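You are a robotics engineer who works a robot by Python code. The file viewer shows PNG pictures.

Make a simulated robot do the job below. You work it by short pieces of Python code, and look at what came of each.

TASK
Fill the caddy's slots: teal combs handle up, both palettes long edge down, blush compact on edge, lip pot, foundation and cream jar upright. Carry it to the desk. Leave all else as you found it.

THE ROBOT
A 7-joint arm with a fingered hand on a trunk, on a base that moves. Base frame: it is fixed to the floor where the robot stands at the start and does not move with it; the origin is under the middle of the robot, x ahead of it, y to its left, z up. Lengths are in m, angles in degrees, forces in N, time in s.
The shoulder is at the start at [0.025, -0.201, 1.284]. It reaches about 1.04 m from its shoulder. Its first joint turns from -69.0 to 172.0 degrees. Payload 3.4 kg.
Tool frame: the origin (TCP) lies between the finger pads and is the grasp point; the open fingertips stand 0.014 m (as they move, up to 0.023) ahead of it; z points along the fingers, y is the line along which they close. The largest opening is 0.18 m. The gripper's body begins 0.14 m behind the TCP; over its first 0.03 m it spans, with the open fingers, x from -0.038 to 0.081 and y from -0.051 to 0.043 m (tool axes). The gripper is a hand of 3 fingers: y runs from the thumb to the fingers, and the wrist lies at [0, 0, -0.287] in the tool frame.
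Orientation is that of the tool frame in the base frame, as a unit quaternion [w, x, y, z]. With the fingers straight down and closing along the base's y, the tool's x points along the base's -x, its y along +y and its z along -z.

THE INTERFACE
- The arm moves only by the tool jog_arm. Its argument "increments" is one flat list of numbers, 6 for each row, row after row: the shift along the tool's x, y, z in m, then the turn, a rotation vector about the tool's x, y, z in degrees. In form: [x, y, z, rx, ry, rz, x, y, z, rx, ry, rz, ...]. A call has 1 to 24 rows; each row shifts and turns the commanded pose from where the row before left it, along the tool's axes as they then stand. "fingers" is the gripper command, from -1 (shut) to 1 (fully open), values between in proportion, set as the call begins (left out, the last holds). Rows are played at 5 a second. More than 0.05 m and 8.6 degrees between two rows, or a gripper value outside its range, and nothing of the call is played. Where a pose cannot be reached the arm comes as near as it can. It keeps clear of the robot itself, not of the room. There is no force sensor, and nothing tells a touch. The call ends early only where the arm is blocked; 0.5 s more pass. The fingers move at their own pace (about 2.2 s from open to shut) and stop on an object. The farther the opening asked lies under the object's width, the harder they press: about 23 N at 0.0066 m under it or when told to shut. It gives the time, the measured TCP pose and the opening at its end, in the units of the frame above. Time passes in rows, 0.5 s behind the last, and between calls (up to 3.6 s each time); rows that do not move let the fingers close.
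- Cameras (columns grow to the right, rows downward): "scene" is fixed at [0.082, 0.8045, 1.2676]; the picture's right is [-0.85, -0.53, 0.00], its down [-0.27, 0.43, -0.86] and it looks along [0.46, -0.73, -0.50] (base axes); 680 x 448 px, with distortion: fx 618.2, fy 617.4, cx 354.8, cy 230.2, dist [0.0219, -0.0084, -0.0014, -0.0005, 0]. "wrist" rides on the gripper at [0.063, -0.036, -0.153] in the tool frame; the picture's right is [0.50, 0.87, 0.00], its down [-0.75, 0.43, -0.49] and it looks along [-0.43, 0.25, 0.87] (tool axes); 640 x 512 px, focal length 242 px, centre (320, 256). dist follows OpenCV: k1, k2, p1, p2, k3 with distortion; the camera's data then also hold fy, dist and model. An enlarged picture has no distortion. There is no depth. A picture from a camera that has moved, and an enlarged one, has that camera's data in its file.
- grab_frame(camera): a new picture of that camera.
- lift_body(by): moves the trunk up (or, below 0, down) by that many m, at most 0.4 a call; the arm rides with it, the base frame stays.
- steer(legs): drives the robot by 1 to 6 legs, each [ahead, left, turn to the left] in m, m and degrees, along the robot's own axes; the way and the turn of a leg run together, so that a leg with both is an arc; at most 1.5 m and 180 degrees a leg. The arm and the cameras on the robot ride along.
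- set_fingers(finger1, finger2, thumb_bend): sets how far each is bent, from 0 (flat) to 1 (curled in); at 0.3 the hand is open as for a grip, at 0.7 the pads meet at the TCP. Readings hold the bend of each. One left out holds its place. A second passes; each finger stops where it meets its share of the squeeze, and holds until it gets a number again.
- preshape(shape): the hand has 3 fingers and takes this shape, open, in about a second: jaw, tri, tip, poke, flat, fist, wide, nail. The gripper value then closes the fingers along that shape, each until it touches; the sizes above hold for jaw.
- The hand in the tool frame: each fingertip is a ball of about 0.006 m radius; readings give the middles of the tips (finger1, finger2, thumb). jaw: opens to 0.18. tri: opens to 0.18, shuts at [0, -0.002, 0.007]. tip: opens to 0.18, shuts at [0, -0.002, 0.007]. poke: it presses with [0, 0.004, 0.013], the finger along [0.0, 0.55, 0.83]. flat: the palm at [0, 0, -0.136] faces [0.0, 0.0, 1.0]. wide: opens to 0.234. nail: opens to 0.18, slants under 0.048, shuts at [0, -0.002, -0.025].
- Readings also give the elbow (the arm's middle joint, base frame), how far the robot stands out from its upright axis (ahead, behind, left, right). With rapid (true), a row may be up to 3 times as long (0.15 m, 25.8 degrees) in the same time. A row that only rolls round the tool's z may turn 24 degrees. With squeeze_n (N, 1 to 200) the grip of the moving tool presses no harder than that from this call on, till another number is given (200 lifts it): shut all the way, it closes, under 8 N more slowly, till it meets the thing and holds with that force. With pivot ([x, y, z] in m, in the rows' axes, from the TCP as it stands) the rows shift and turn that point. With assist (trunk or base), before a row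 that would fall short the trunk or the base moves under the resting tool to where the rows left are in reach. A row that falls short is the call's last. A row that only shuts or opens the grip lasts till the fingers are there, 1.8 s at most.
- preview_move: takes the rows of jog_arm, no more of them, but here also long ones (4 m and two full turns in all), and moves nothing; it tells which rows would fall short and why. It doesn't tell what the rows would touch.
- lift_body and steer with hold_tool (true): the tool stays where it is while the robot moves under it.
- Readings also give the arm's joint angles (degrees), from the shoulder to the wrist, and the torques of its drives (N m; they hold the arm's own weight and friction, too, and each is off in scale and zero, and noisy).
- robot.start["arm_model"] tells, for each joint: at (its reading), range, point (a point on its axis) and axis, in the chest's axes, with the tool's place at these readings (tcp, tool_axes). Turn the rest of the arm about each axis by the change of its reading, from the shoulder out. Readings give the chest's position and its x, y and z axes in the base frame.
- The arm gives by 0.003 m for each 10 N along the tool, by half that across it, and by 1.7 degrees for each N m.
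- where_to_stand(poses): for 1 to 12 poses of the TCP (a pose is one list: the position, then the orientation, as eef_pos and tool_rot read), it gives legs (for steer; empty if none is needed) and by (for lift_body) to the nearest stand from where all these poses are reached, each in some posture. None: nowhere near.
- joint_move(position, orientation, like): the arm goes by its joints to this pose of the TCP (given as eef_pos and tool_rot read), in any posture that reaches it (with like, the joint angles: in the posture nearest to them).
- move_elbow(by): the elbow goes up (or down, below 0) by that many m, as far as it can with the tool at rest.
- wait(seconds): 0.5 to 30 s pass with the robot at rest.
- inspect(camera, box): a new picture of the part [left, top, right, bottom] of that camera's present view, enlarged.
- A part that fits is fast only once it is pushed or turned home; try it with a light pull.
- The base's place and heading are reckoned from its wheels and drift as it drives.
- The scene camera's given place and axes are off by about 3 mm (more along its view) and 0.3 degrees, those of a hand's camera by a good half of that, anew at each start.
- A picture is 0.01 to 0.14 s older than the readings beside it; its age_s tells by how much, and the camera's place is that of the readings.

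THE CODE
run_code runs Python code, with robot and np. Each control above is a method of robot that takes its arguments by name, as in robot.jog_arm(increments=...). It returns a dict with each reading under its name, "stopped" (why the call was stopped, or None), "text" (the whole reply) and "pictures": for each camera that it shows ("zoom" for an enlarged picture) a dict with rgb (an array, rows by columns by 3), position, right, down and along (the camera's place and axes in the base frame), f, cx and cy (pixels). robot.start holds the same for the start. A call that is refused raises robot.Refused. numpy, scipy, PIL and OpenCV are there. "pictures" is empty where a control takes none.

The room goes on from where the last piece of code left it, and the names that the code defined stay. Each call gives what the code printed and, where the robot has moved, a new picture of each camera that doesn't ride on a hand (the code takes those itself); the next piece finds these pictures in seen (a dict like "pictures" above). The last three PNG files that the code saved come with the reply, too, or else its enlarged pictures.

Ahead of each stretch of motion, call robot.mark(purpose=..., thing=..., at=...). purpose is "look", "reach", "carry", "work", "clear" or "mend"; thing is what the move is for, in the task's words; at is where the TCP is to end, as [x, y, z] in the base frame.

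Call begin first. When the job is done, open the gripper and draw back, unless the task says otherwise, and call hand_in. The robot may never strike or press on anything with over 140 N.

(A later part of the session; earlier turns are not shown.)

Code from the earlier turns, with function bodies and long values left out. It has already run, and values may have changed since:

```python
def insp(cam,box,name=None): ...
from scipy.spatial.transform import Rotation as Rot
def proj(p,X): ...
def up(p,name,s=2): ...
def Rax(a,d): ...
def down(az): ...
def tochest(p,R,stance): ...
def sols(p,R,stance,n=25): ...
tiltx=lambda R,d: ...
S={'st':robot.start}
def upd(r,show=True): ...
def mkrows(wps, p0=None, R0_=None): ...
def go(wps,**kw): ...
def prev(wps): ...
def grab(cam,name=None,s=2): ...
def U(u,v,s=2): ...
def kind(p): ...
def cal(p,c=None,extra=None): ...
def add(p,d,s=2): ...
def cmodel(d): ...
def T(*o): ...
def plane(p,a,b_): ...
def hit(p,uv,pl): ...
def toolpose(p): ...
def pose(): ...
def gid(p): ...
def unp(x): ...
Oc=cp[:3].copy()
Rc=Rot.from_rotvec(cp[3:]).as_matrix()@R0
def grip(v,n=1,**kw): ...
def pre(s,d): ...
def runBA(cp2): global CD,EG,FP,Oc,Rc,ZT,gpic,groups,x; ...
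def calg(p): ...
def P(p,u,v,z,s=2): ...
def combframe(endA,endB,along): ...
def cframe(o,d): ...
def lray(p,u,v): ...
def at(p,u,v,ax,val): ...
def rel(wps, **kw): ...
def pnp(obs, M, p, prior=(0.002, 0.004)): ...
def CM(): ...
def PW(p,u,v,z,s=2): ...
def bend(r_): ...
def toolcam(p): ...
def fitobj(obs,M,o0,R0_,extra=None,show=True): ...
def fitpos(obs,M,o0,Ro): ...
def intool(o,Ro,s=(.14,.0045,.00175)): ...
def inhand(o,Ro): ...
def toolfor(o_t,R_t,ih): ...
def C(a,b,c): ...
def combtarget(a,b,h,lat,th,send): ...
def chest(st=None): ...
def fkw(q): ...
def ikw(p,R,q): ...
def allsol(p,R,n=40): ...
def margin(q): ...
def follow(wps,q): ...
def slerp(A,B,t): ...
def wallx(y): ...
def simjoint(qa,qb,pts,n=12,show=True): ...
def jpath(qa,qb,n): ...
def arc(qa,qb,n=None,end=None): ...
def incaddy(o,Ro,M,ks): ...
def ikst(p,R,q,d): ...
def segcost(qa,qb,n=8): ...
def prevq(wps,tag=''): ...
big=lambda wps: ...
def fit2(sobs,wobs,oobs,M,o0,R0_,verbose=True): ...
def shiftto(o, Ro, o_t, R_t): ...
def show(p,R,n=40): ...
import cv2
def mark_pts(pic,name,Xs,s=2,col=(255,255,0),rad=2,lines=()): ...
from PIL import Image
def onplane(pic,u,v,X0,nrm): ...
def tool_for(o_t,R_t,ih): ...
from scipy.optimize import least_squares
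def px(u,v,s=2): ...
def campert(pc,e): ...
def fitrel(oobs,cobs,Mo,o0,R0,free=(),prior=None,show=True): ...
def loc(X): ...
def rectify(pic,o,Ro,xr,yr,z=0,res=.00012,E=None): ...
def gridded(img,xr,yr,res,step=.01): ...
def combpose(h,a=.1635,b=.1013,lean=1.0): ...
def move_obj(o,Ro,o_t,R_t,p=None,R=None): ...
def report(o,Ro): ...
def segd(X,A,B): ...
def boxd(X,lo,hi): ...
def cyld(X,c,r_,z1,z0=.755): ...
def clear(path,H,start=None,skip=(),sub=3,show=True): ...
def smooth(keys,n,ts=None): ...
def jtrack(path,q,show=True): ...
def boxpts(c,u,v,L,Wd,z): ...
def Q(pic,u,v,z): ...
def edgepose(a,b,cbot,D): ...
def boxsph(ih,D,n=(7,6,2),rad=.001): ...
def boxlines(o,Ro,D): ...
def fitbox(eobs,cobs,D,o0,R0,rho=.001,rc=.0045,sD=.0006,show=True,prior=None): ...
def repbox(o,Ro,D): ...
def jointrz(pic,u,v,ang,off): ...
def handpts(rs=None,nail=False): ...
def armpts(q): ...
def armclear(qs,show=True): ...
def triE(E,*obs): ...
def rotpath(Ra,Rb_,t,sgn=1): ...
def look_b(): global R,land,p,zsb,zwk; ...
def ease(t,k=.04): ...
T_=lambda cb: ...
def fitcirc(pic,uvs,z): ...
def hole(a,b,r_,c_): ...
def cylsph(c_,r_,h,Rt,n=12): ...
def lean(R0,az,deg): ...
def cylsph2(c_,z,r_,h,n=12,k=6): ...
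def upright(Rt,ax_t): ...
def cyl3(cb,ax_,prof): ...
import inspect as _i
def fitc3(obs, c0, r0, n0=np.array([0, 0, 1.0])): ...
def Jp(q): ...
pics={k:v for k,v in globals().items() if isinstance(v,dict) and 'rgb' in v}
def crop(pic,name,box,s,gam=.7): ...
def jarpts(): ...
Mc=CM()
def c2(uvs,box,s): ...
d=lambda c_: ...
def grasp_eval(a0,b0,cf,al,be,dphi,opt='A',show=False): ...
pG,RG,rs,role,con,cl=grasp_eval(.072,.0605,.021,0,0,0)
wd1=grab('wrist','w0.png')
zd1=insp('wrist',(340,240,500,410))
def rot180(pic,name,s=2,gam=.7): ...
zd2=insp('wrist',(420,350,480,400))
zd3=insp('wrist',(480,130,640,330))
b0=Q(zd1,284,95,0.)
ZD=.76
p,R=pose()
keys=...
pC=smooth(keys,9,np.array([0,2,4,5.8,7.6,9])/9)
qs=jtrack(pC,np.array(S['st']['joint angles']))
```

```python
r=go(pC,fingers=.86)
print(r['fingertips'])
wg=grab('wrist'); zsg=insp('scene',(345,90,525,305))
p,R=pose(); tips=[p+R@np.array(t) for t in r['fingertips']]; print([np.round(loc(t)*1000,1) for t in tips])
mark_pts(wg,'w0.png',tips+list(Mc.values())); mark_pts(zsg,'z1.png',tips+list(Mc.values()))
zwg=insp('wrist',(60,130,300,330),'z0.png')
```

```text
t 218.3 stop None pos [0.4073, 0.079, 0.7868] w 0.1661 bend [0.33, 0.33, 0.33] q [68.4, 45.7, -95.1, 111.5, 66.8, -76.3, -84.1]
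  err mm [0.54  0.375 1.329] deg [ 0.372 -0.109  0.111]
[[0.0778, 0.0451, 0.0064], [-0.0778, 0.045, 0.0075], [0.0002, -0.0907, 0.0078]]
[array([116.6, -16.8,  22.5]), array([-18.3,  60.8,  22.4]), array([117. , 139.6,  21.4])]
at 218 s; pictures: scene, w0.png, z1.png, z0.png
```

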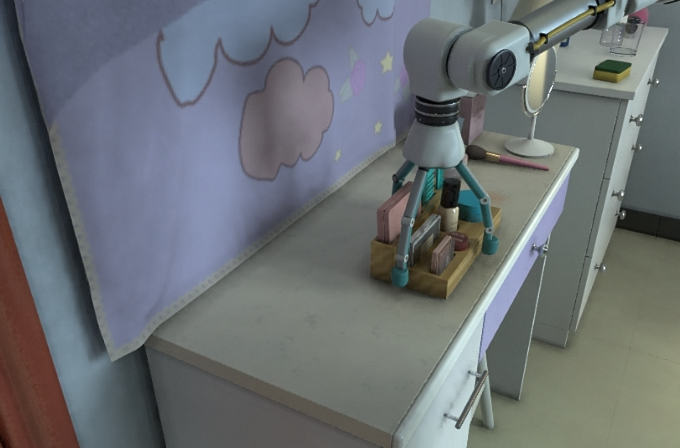

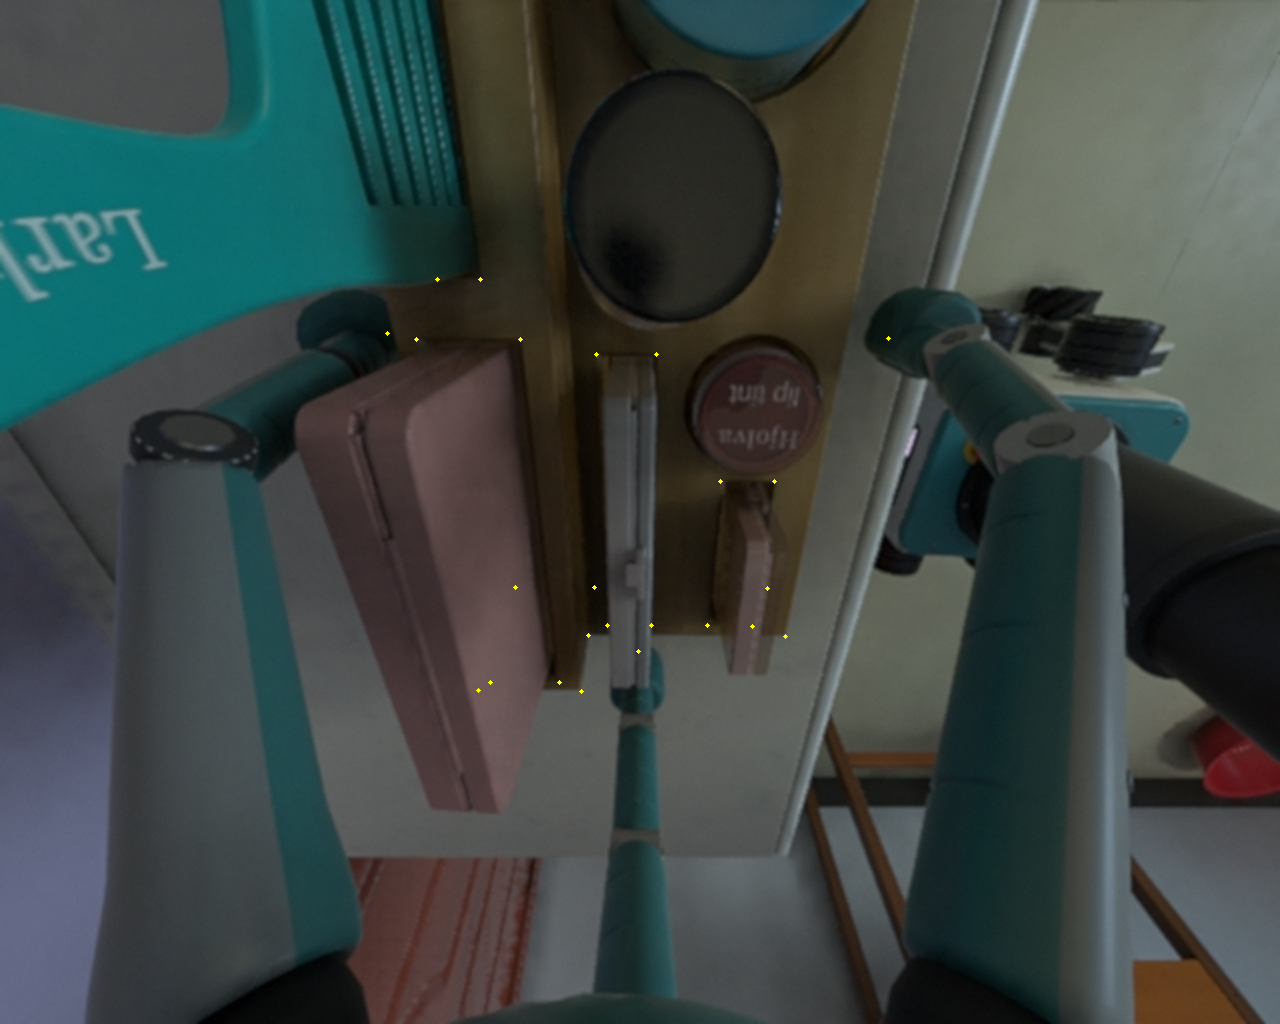

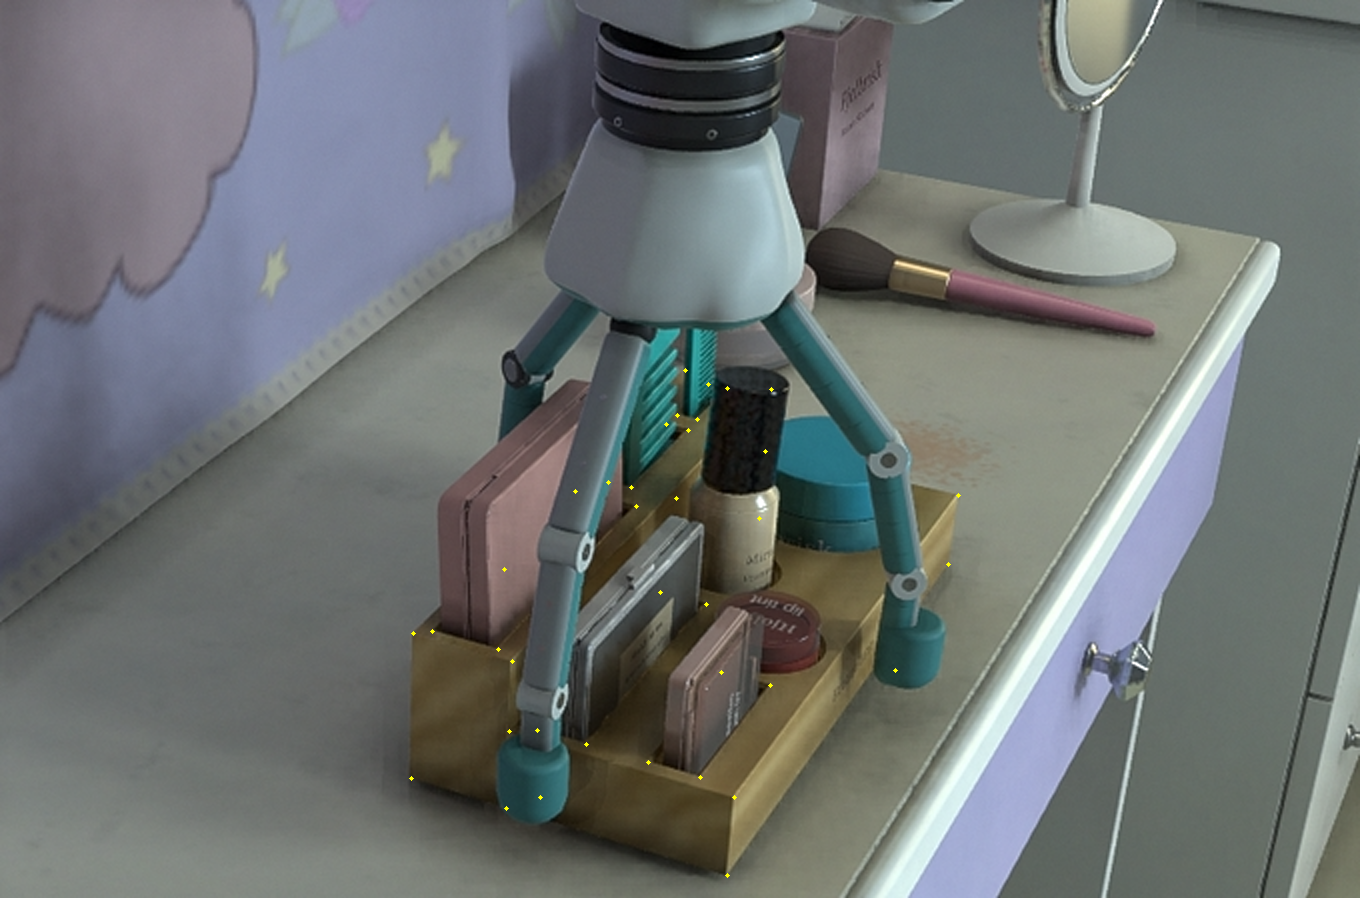

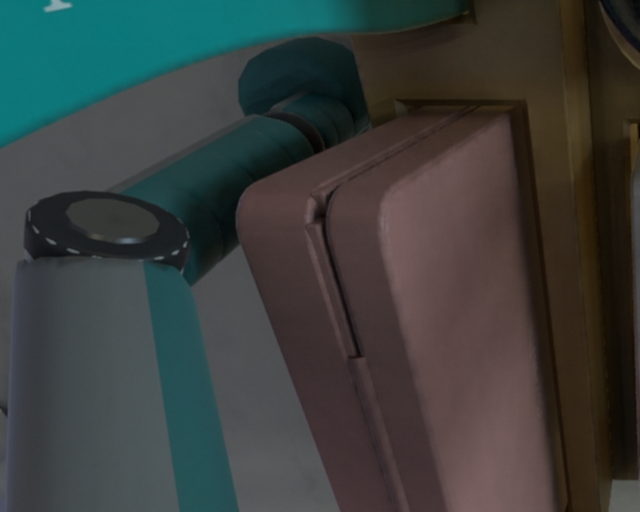

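```python
tq_free=np.array(S['st']['joint torques'])
r=grip(.42,n=2,squeeze_n=60)
wg2=grab('wrist'); zsg2=insp('scene',(345,90,525,305))
p,R=pose(); tips=[p+R@np.array(t) for t in r['fingertips']]; print([np.round(loc(t)*1000,1) for t in tips])
mark_pts(wg2,'w0.png',tips+list(Mc.values())); mark_pts(zsg2,'z1.png',tips+list(Mc.values()))
zwg=insp('wrist',(60,130,300,330),'z0.png'); print(np.array(r['joint torques'])-tq_free)
```

```text
t 220.2 stop None pos [0.4068, 0.0811, 0.787] w 0.1326 bend [0.4, 0.4, 0.42] q [68.4, 45.7, -95.1, 111.5, 66.8, -76.1, -84.0]
  tips [[0.0644, 0.0388, 0.0072], [-0.0632, 0.0371, 0.0078], [-0.0009, -0.0702, 0.0075]]
[array([104.2,  -3.2,  20.9]), array([-5.4, 62.2, 21.6]), array([102.3, 123.9,  21.1])]
[ 0.05  3.82 -0.08 -1.41 -0.4  -1.14 -0.08]
at 220 s; pictures: scene, w0.png, z1.png, z0.png
```

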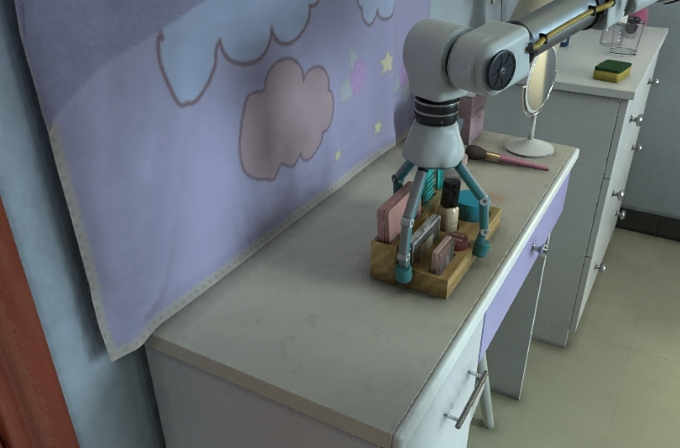

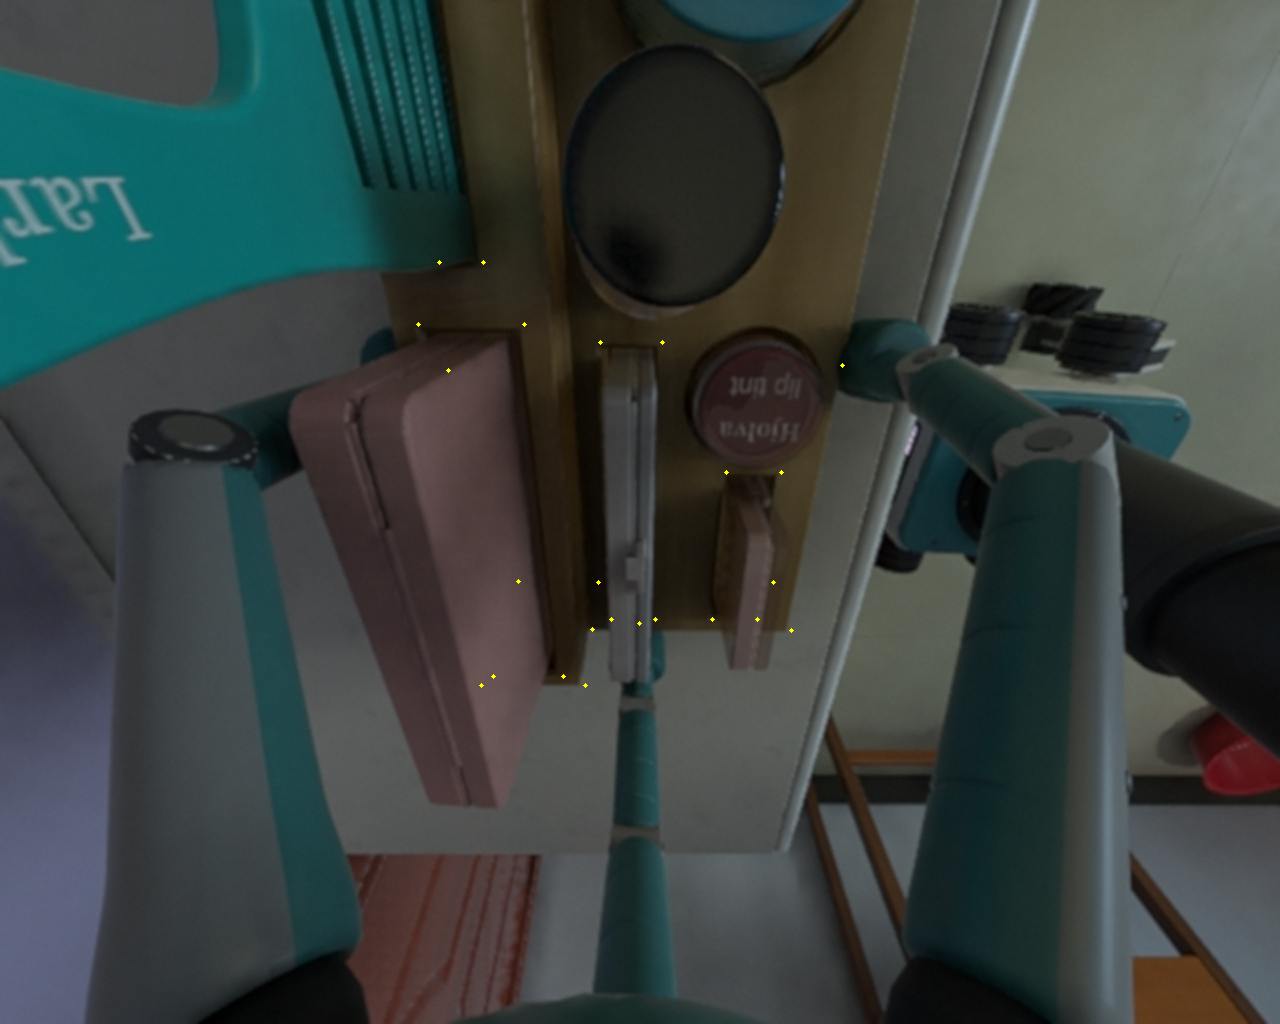

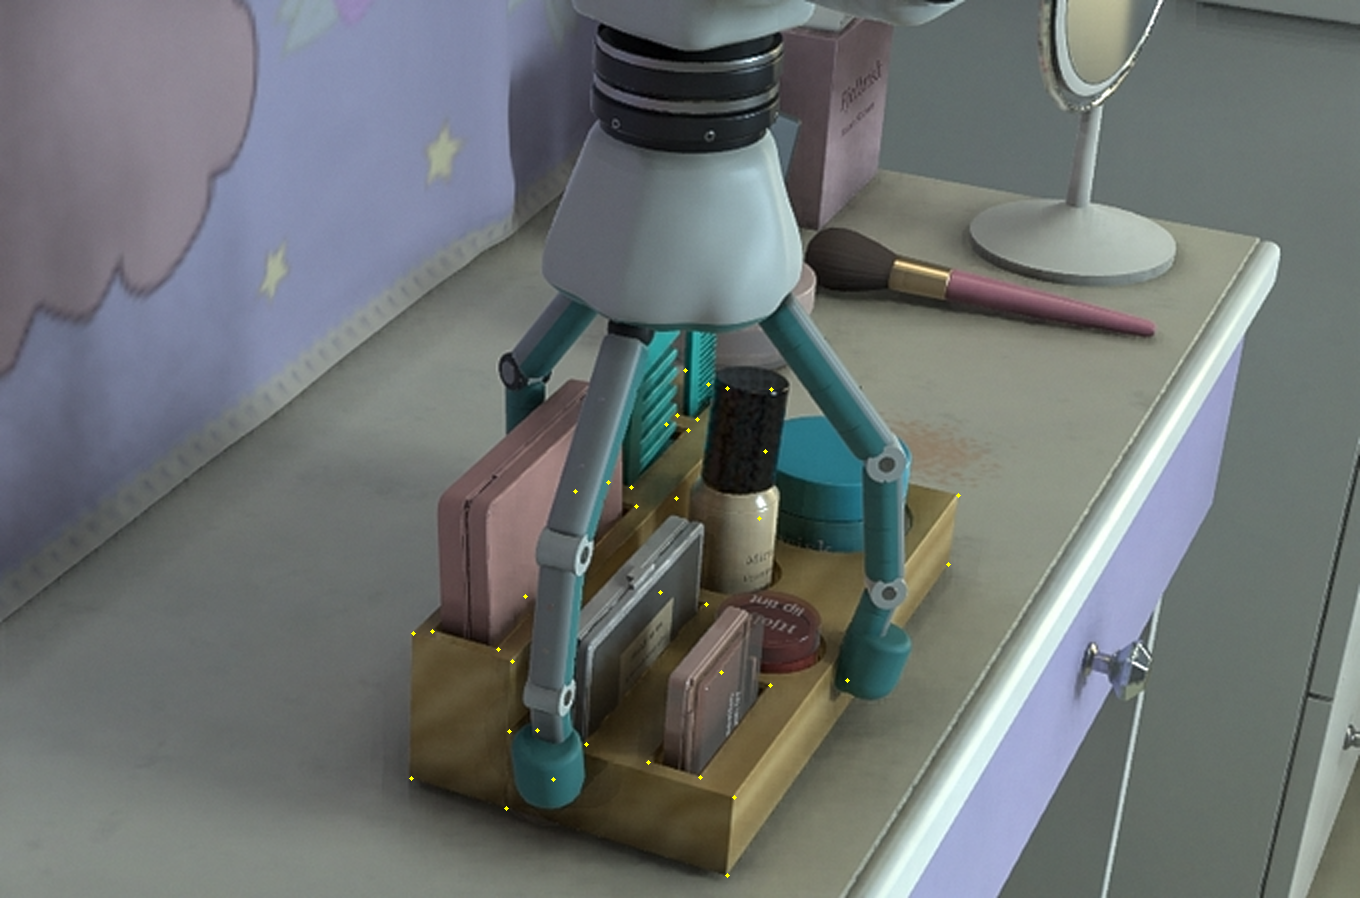

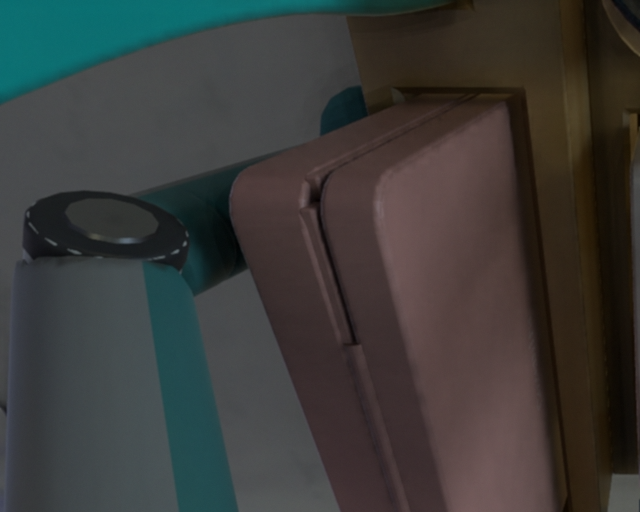

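```python
p,R=pose()
robot.mark(purpose='carry',thing='caddy',at=[-.33,1.27,.79])
r=upd(robot.jog_arm(increments=[0,0,0,0,0,0, 0,0,-.003,0,0,0, 0,0,-.005,0,0,0, 0,0,-.007,0,0,0, 0,0,-.007,0,0,0],fingers=.35))
print(r['fingertips'])
wg3=grab('wrist'); zsg3=insp('scene',(345,90,525,305))
q=np.array(r['joint angles']); J=Jp(q); dt=np.array(r['joint torques'])-tq_free; print(dt,'F',np.linalg.lstsq(J.T,dt,rcond=None)[0])
p2,R2=pose(); Mv=[p2+R2@R.T@(X-p) for X in Mc.values()]
tips=[p2+R2@np.array(t) for t in r['fingertips']]
mark_pts(wg3,'w0.png',tips+Mv); mark_pts(zsg3,'z1.png',tips+Mv)
```

```text
t 222.2 stop None pos [0.4071, 0.0782, 0.8089] w 0.1274 bend [0.39, 0.46, 0.41] q [71.5, 47.0, -95.4, 114.0, 69.3, -77.3, -83.3]
[[0.066, 0.0372, 0.0079], [-0.0509, 0.0304, 0.0079], [0.0002, -0.071, 0.0067]]
[ 5.96  0.02  3.95  0.19 -1.   -0.65 -0.09] F [ 1.284 -0.948 10.633]
at 222 s; pictures: scene, w0.png, z1.png
```

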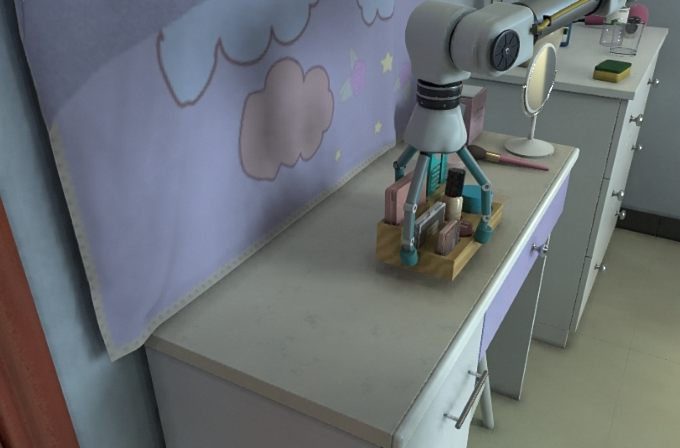

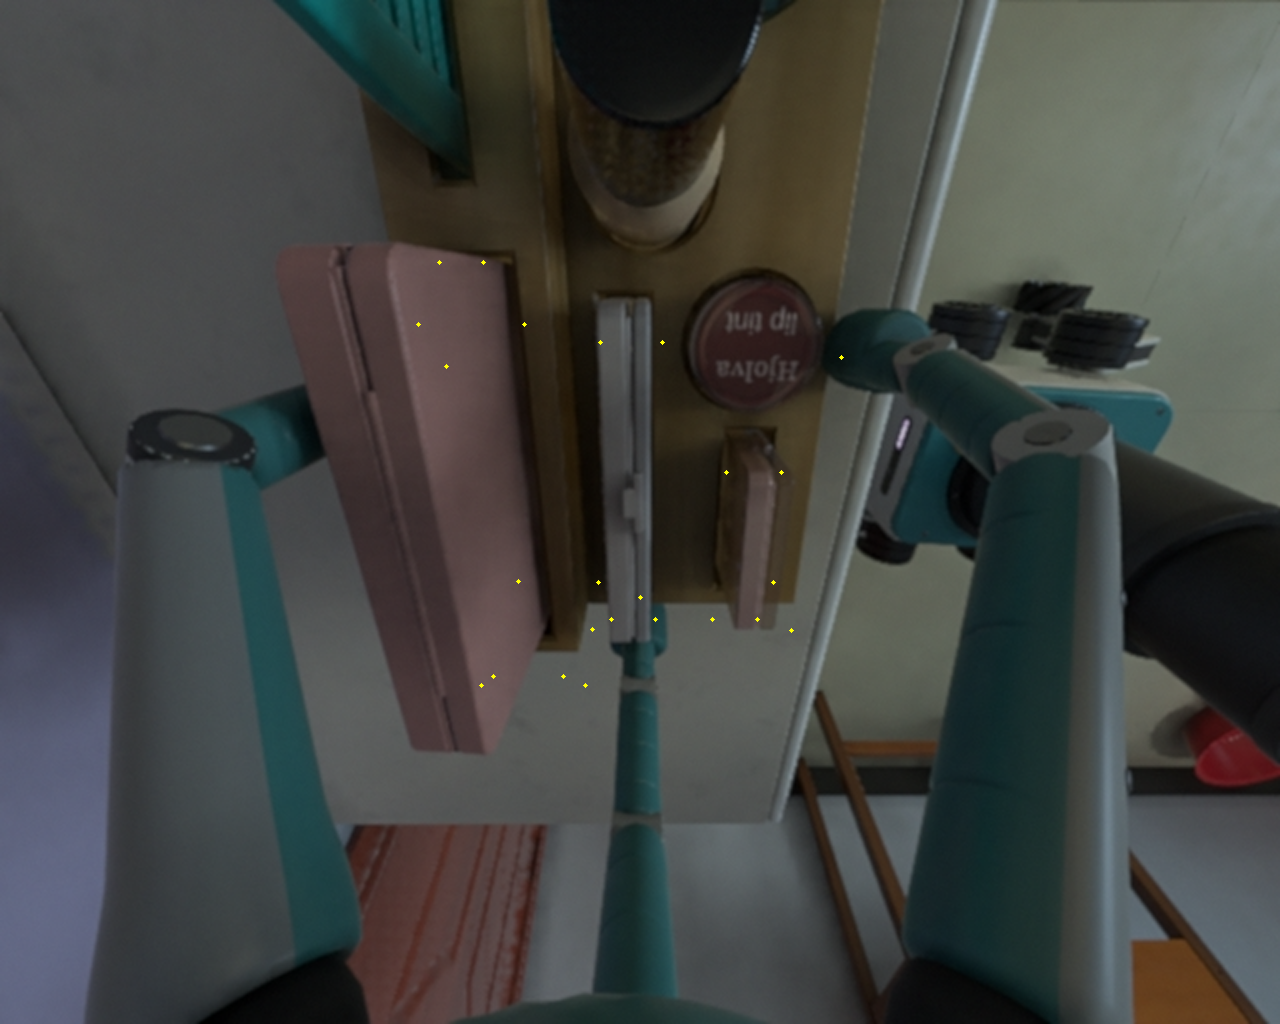

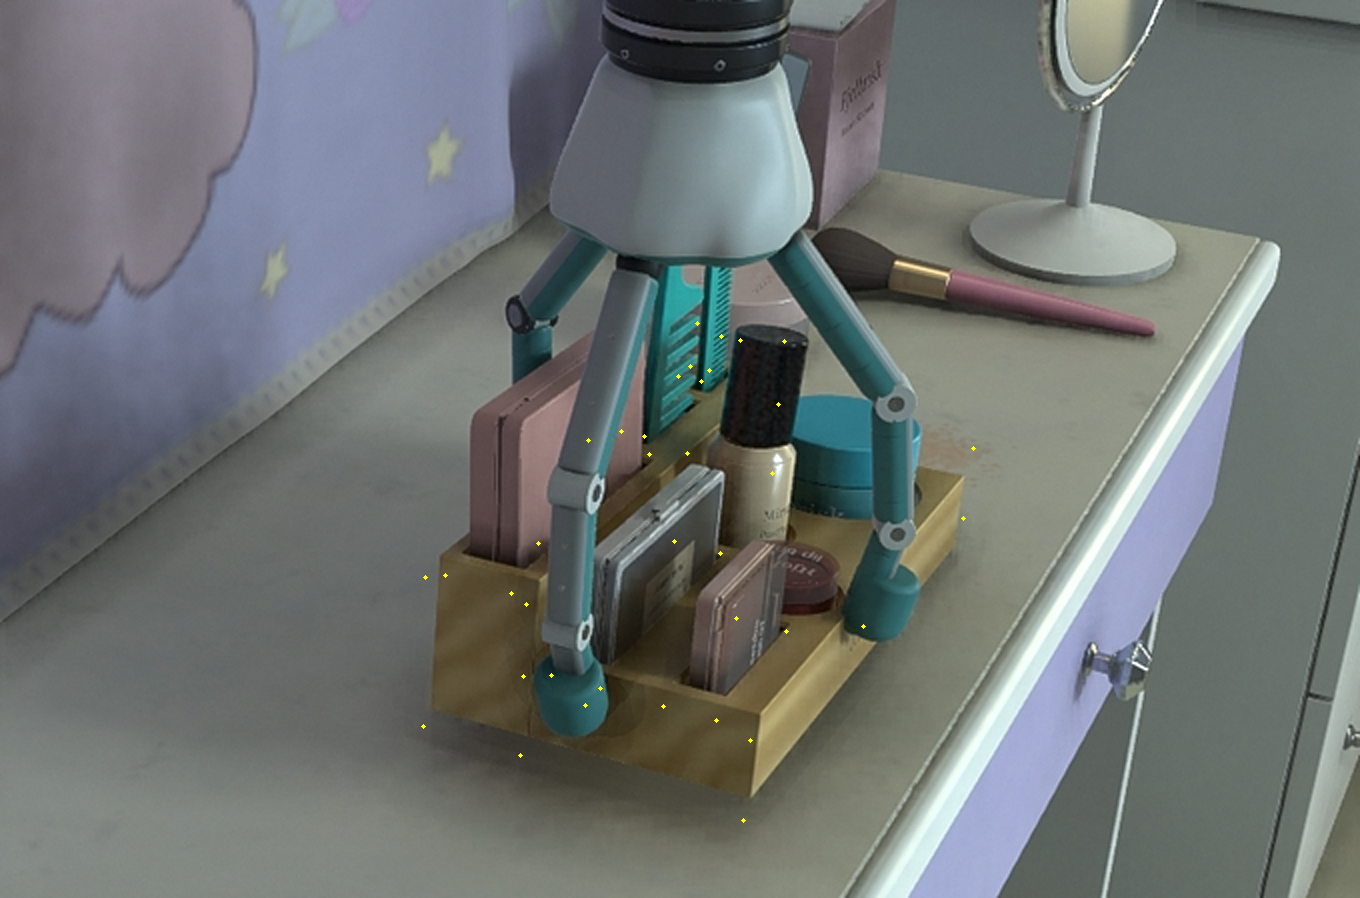

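```python
wg4=grab('wrist'); zsg4=insp('scene',(365,165,515,295)); 
r_=robot.grab_frame(camera='wrist'); print({k:v for k,v in r_.items() if k not in('pictures',)})
print(np.abs(wg4['rgb'].astype(int)-wg3['rgb'].astype(int)).mean())
up(zsg4,'z1.png',2); crop(wg4,'w0.png',(130,0,480,400),3,.6)
print({k:np.round(loc(v)*1000,1).tolist() for k,v in Mc.items()})
```

```text
{'stopped': None, 'text': 'taken', 'taken': ''}
8.228860473632812
{'nfb': [0.0, 0.0, 0.0], 'nft': [0.0, 0.0, 31.5], 'nm1': [-0.0, 81.4, 31.5], 'nm0': [-0.0, 81.4, 0.0], 'nm2': [-0.0, 81.4, 59.7], 'nb2': [-0.0, 118.9, 59.7], 'nb0': [-0.0, 118.9, 0.0], 'fb2': [242.5, 118.9, 59.7], 'fm2': [242.5, 81.4, 59.7], 'fm1': [242.5, 81.4, 31.5], 'ffb': [242.5, -0.0, 0.0], 'fft': [242.5, -0.0, 31.5], 'fb0': [242.5, 118.9, 0.0], 'fm0': [242.5, 81.4, 0.0], 'sh_nf': [5.8, 14.3, 31.5], 'sh_nb': [5.8, 32.8, 31.5], 'sh_ff': [71.2, 14.3, 31.5], 'sh_fb': [71.2, 32.8, 31.5], 'lo_nf': [5.6, 55.5, 31.5], 'lo_nb': [5.6, 73.6, 31.5], 'lo_ff': [113.2, 55.5, 31.5], 'lo_fb': [113.2, 73.6, 31.5], 'bk_nf': [4.4, 88.9, 59.7], 'bk_nb': [4.4, 113.8, 59.7], 'bk_ff': [122.2, 88.9, 59.7], 'bk_fb': [122.2, 113.8, 59.7], 'c1_nf': [135.1, 96.5, 59.7], 'c1_nb': [135.1, 106.1, 59.7], 'c1_ff': [191.4, 96.5, 59.7], 'c1_fb': [191.4, 106.1, 59.7], 'c2_nf': [201.7, 97.2, 59.7], 'c2_nb': [201.7, 105.5, 59.7], 'c2_ff': [234.7, 97.2, 59.7], 'c2_fb': [234.7, 105.5, 59.7]}
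at 222 s; pictures: z1.png, w0.png
```

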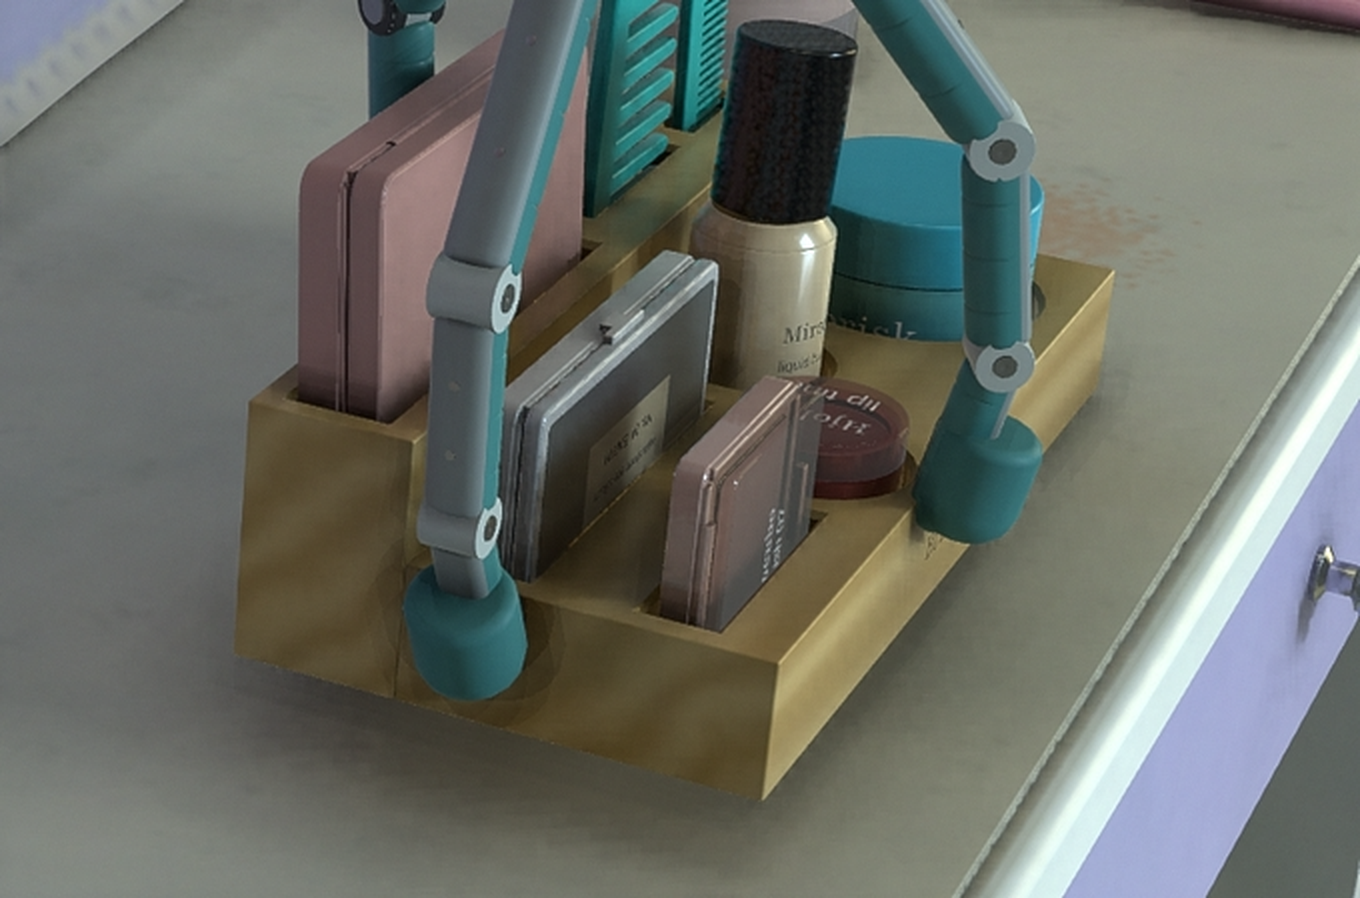

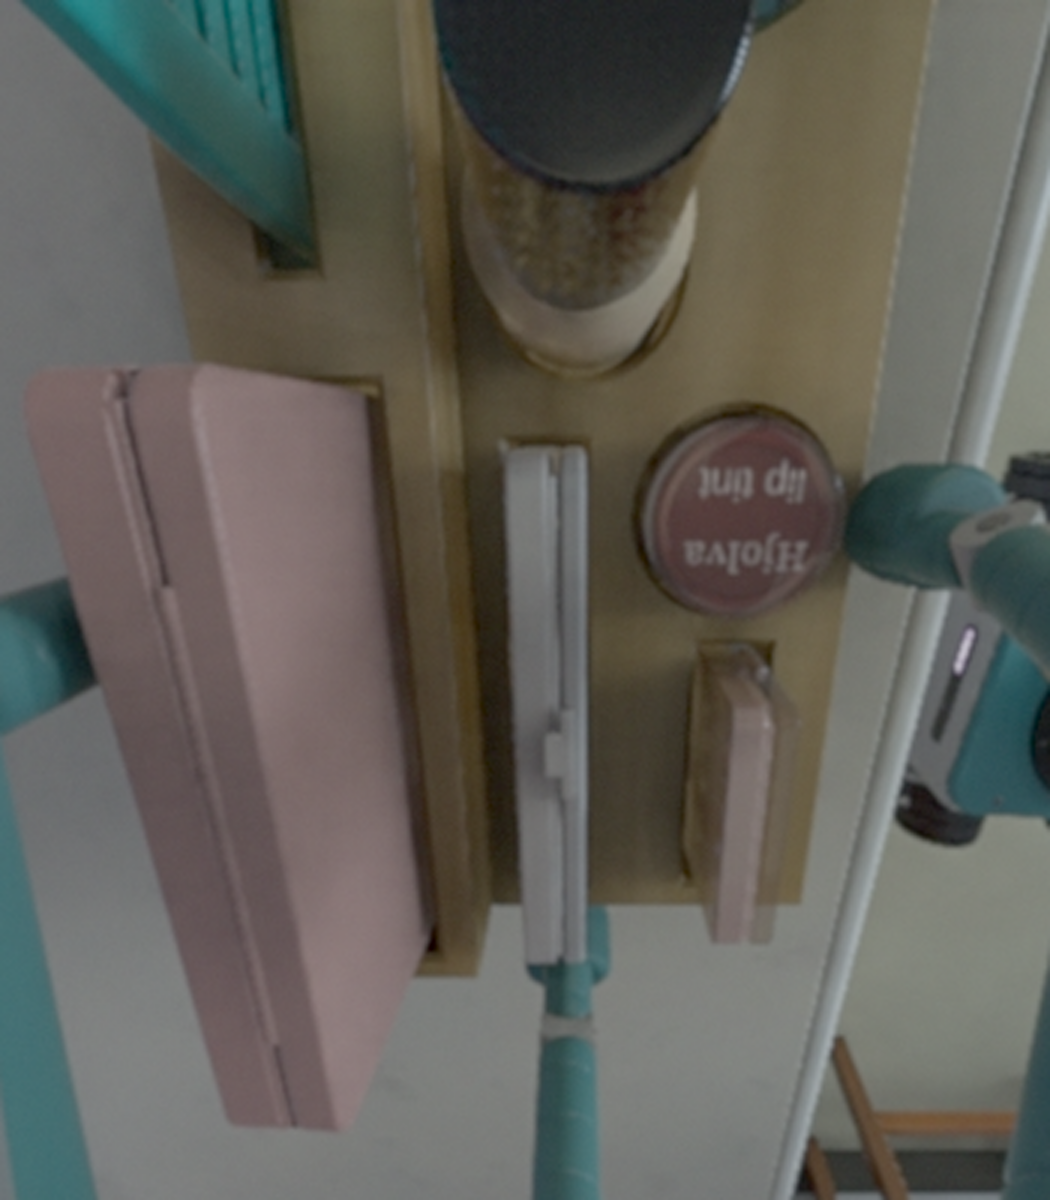

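```python
ML={k:loc(v) for k,v in Mc.items()}
def fitcad(obs,o0,R0,show=True):
    cams=[cal(pic) for pic,_ in obs]
    def res(x,pr=False):
        o=o0+x[:3]; Rr=Rot.from_rotvec(x[3:6]).as_matrix()@R0; r=[]
        for (pic,d),pc in zip(obs,cams):
            if kind(pic)=='w' and len(obs)>1: pc=campert(pc,x[6:12])
            for k,uv in d.items():
                X=o+Rr@ML[k]; dist=(X-pc['position'])@pc['along']
                e=(proj(pc,X)[0]-px(*uv))*dist/pc['f']/.0004
                if pr: print(k,np.round(e*.4,1),end=' ')
                r+=list(e)
        r+=list(x[6:9]/.0015)+list(x[9:12]/.005)
        return np.array(r)
    s=least_squares(res,np.zeros(12),x_scale=.001)
    if show: res(s.x,True); print()
    return o0+s.x[:3],Rot.from_rotvec(s.x[3:6]).as_matrix()@R0
ds={'nfb':(762,800),'nft':(779,664),'nb0':(233,655),'nb2':(249,402),'nm2':(414,441),'nm0':(396,698),'fft':(1115,269),'ffb':(1101,387)}
cw=lambda u,v: c2([(u,v)],(130,0),3)[0]
dw={'nft':cw(801,904),'nm1':cw(491,902),'nm2':cw(478,976),'sh_ff':cw(776,640),'sh_fb':cw(698,640),'lo_ff':cw(591,438),'lo_fb':cw(499,438),'bk_ff':cw(384,377),'c1_nf':cw(322,277),'c1_nb':cw(257,277)}
o,Rr=fitcad([(zsg4,ds),(wg4,dw)],Oc+[0,-.01,.02],Rc)
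print('rot (caddy axes)',np.degrees(Rot.from_matrix(Rc.T@Rr).as_rotvec()), 'shift',Rc.T@(o-Oc)*1000)
for k in ('nfb','nb0','ffb','fb0'): print(k,round((o+Rr@ML[k]-Oc)[2]*1000,1))
p2,R2=pose(); print([np.round(Rr.T@(p2+R2@np.array(t)-o)*1000,1) for t in S['st']['fingertips']])
print(np.degrees(Rot.from_matrix(R2@RG.T).as_rotvec()))
o3,Rr3=fitcad([(zsg3,{'nfb':(750,797),'nft':(760,712),'nb0':(432,709),'nb2':(440,556),'fft':(964,476)})],o,Rr); print((o3-o)*1000,np.degrees(Rot.from_matrix(Rr.T@Rr3).as_rotvec()))
for k in ('nfb','nft','nb0','nb2','fft'): print(k,(proj(cal(zsg3),o+Rr@ML[k])[0]+.5)*2-.5)
```

```text
nfb [0.  0.2] nft [-0.2 -0.2] nb0 [0.4 0.1] nb2 [ 0.  -0.2] nm2 [-0.   0.1] nm0 [-0.3  0.3] fft [ 0.4 -0. ] ffb [-0.4 -0.1] nft [-0.1  0.2] nm1 [0.3 0.6] nm2 [0.1 0.2] sh_ff [0. 0.] sh_fb [-1.1  0.1] lo_ff [ 0.  -0.8] lo_fb [ 0.3 -0.7] bk_ff [-0.2 -0.3] c1_nf [0.2 0.3] c1_nb [0.4 0.4] 
rot (caddy axes) [-0.616  5.133  0.658] shift [14.58  -1.023 22.89 ]
nfb 22.9
nb0 21.7
ffb 1.2
fb0 -0.0
[array([93.1, -5.5, 26.6]), array([-3.8, 60. , 20. ]), array([ 91.5, 121.1,  29.2])]
[ 0.751 -0.03   0.   ]
nfb [ 0.1 -0.2] nft [-0.1  0.2] nb0 [-0.   0.2] nb2 [ 0.  -0.2] fft [ 0. -0.] 
[ 1.247 -2.569 -1.337] [-0.168  0.096  0.017]
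nfb [750.758 797.785]
nft [760.482 714.108]
nb0 [431.403 709.669]
nb2 [439.952 555.403]
fft [965.565 475.478]
at 222 s; pictures: none, as the robot has not moved
```

```python
p2,R2=pose()
yaw=np.degrees(np.arctan2(Rr[1,1],Rr[0,1])); print('yaw',yaw)
Rflat=Rot.from_euler('z',yaw-3.47,degrees=True).as_matrix()@Rc
piv=o+Rr@np.array([.2425,.0595,0]); dR=Rflat@Rr.T
pn=piv+dR@(p2-piv); pn[2]-=(piv[2]-Oc[2])+.0025; Rn=dR@R2
print(p2,pn)
robot.mark(purpose='mend',thing='caddy',at=[float(x) for x in pn])
r=go([(p2+(pn-p2)*.7,slerp(R2,Rn,.75),.007,3),(pn,Rn,.003,3)])
q=np.array(r['joint angles']); J=Jp(q); dt=np.array(r['joint torques'])-tq_free; print(dt,'F',np.linalg.lstsq(J.T,dt,rcond=None)[0])
r=grip(.82,n=1)
wg5=grab('wrist'); zsg5=insp('scene',(365,175,515,305))
up(zsg5,'z1.png',2); crop(wg5,'w0.png',(130,0,480,400),3,.6)
```

```text
yaw 4.151867966422281
[0.406 0.078 0.807] [0.405 0.082 0.788]
t 224.1 stop None pos [0.4067, 0.0833, 0.7904] w 0.1272 bend [0.39, 0.46, 0.41] q [70.8, 42.9, -98.0, 112.3, 64.8, -80.6, -79.3]
  err mm [ 2.614 -0.668  3.421] deg [-0.545 -0.047 -0.255]
[ 2.01  0.08  0.47 -0.21 -0.09 -0.98 -0.11] F [-0.315 -1.136  3.692]
t 225.6 stop None pos [0.4066, 0.0812, 0.7875] w 0.1634 bend [0.33, 0.33, 0.34] q [70.6, 42.9, -98.1, 112.1, 64.5, -80.4, -79.5]
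  tips [[0.077, 0.0448, 0.007], [-0.0776, 0.0433, 0.0072], [-0.0005, -0.088, 0.0071]]
at 226 s; pictures: scene, z1.png, w0.png
```

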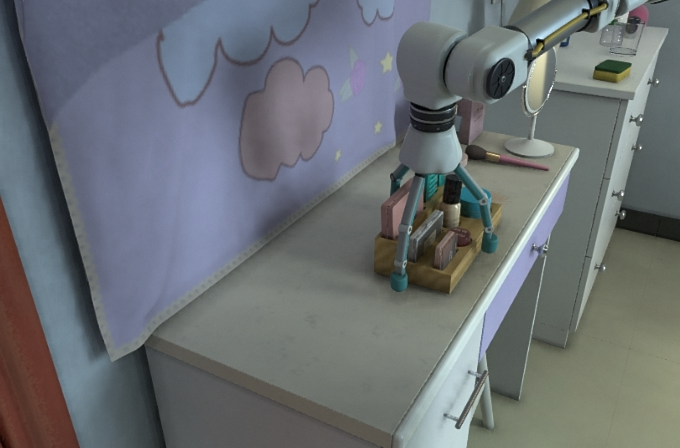

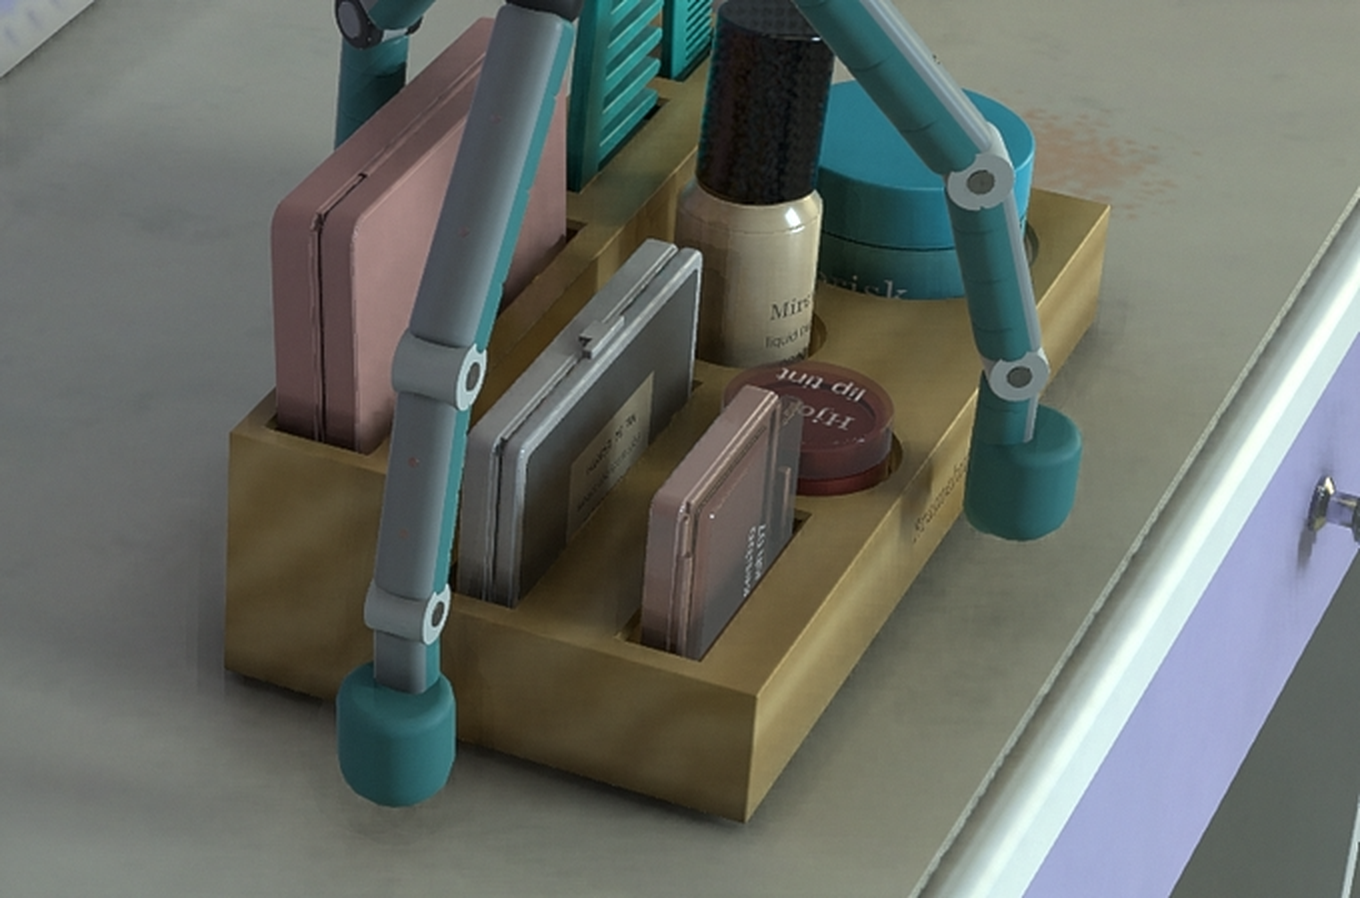

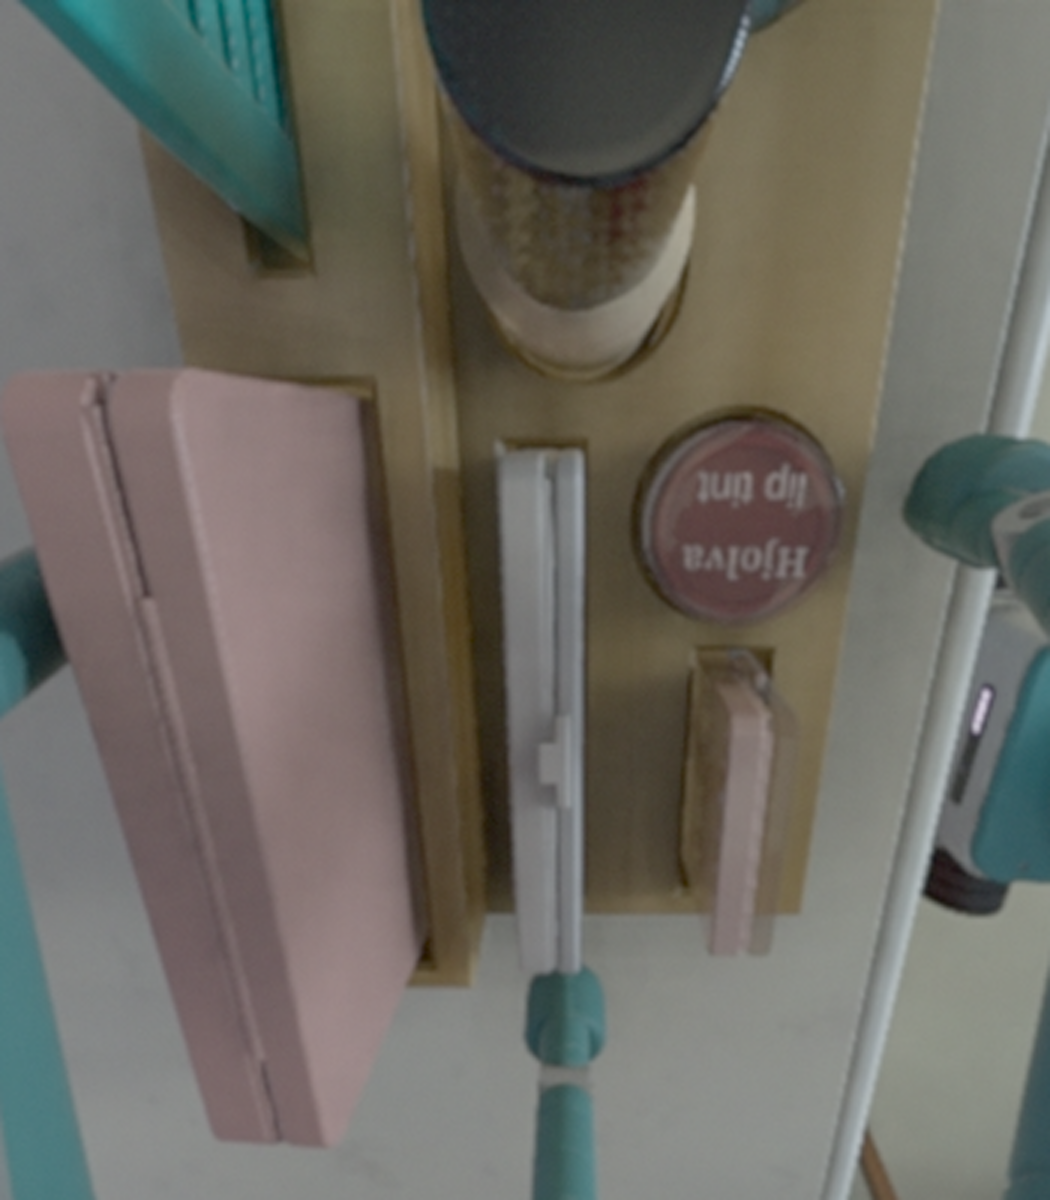

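```python
ds={'nfb':(746,822),'nft':(756,698),'nb0':(224,667),'nb2':(230,434),'fft':(1112,205),'ffb':(1098,322)}
dw={'nft':cw(801,913),'nm1':cw(485,912),'nm2':cw(470,987),'sh_ff':cw(774,647),'sh_fb':cw(694,647),'lo_ff':cw(587,441),'lo_fb':cw(496,441),'bk_ff':cw(376,378),'c1_nf':cw(314,274),'c1_nb':cw(248,276)}
o5,Rr5=fitcad([(zsg5,ds),(wg5,dw)],Oc+[0,-.014,0],Rc)
print('rot',np.degrees(Rot.from_matrix(Rc.T@Rr5).as_rotvec()),'shift',Rc.T@(o5-Oc)*1000)
o5w,Rr5w=fitcad([(wg5,dw)],o5,Rr5); print('wrist only',np.degrees(Rot.from_matrix(Rc.T@Rr5w).as_rotvec()),Rc.T@(o5w-Oc)*1000)
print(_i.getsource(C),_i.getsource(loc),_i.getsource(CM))
p,R=pose(); print(Rr5.T@(p-o5)*1000,[np.round(Rr5.T@(p+R@np.array(t)-o5)*1000,1) for t in S['st']['fingertips']])
tq_free=np.array(S['st']['joint torques'])
```

```text
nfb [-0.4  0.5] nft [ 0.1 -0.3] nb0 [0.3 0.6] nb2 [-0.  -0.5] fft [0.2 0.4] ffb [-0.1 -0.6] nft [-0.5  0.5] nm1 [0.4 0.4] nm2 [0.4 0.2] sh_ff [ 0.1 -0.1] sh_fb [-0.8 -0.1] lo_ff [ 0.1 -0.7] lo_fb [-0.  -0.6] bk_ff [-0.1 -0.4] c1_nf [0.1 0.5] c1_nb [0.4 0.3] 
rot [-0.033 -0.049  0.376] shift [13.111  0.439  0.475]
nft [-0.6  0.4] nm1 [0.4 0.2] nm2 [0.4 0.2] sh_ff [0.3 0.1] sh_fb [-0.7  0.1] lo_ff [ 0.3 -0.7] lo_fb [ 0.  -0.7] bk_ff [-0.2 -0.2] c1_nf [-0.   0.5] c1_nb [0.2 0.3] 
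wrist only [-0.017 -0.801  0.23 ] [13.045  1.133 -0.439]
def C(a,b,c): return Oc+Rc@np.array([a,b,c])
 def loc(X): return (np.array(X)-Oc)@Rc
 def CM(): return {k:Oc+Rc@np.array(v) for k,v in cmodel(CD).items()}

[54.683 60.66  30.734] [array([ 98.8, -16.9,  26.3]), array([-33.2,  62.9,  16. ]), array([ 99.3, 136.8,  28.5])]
at 226 s; pictures: none, as the robot has not moved
```

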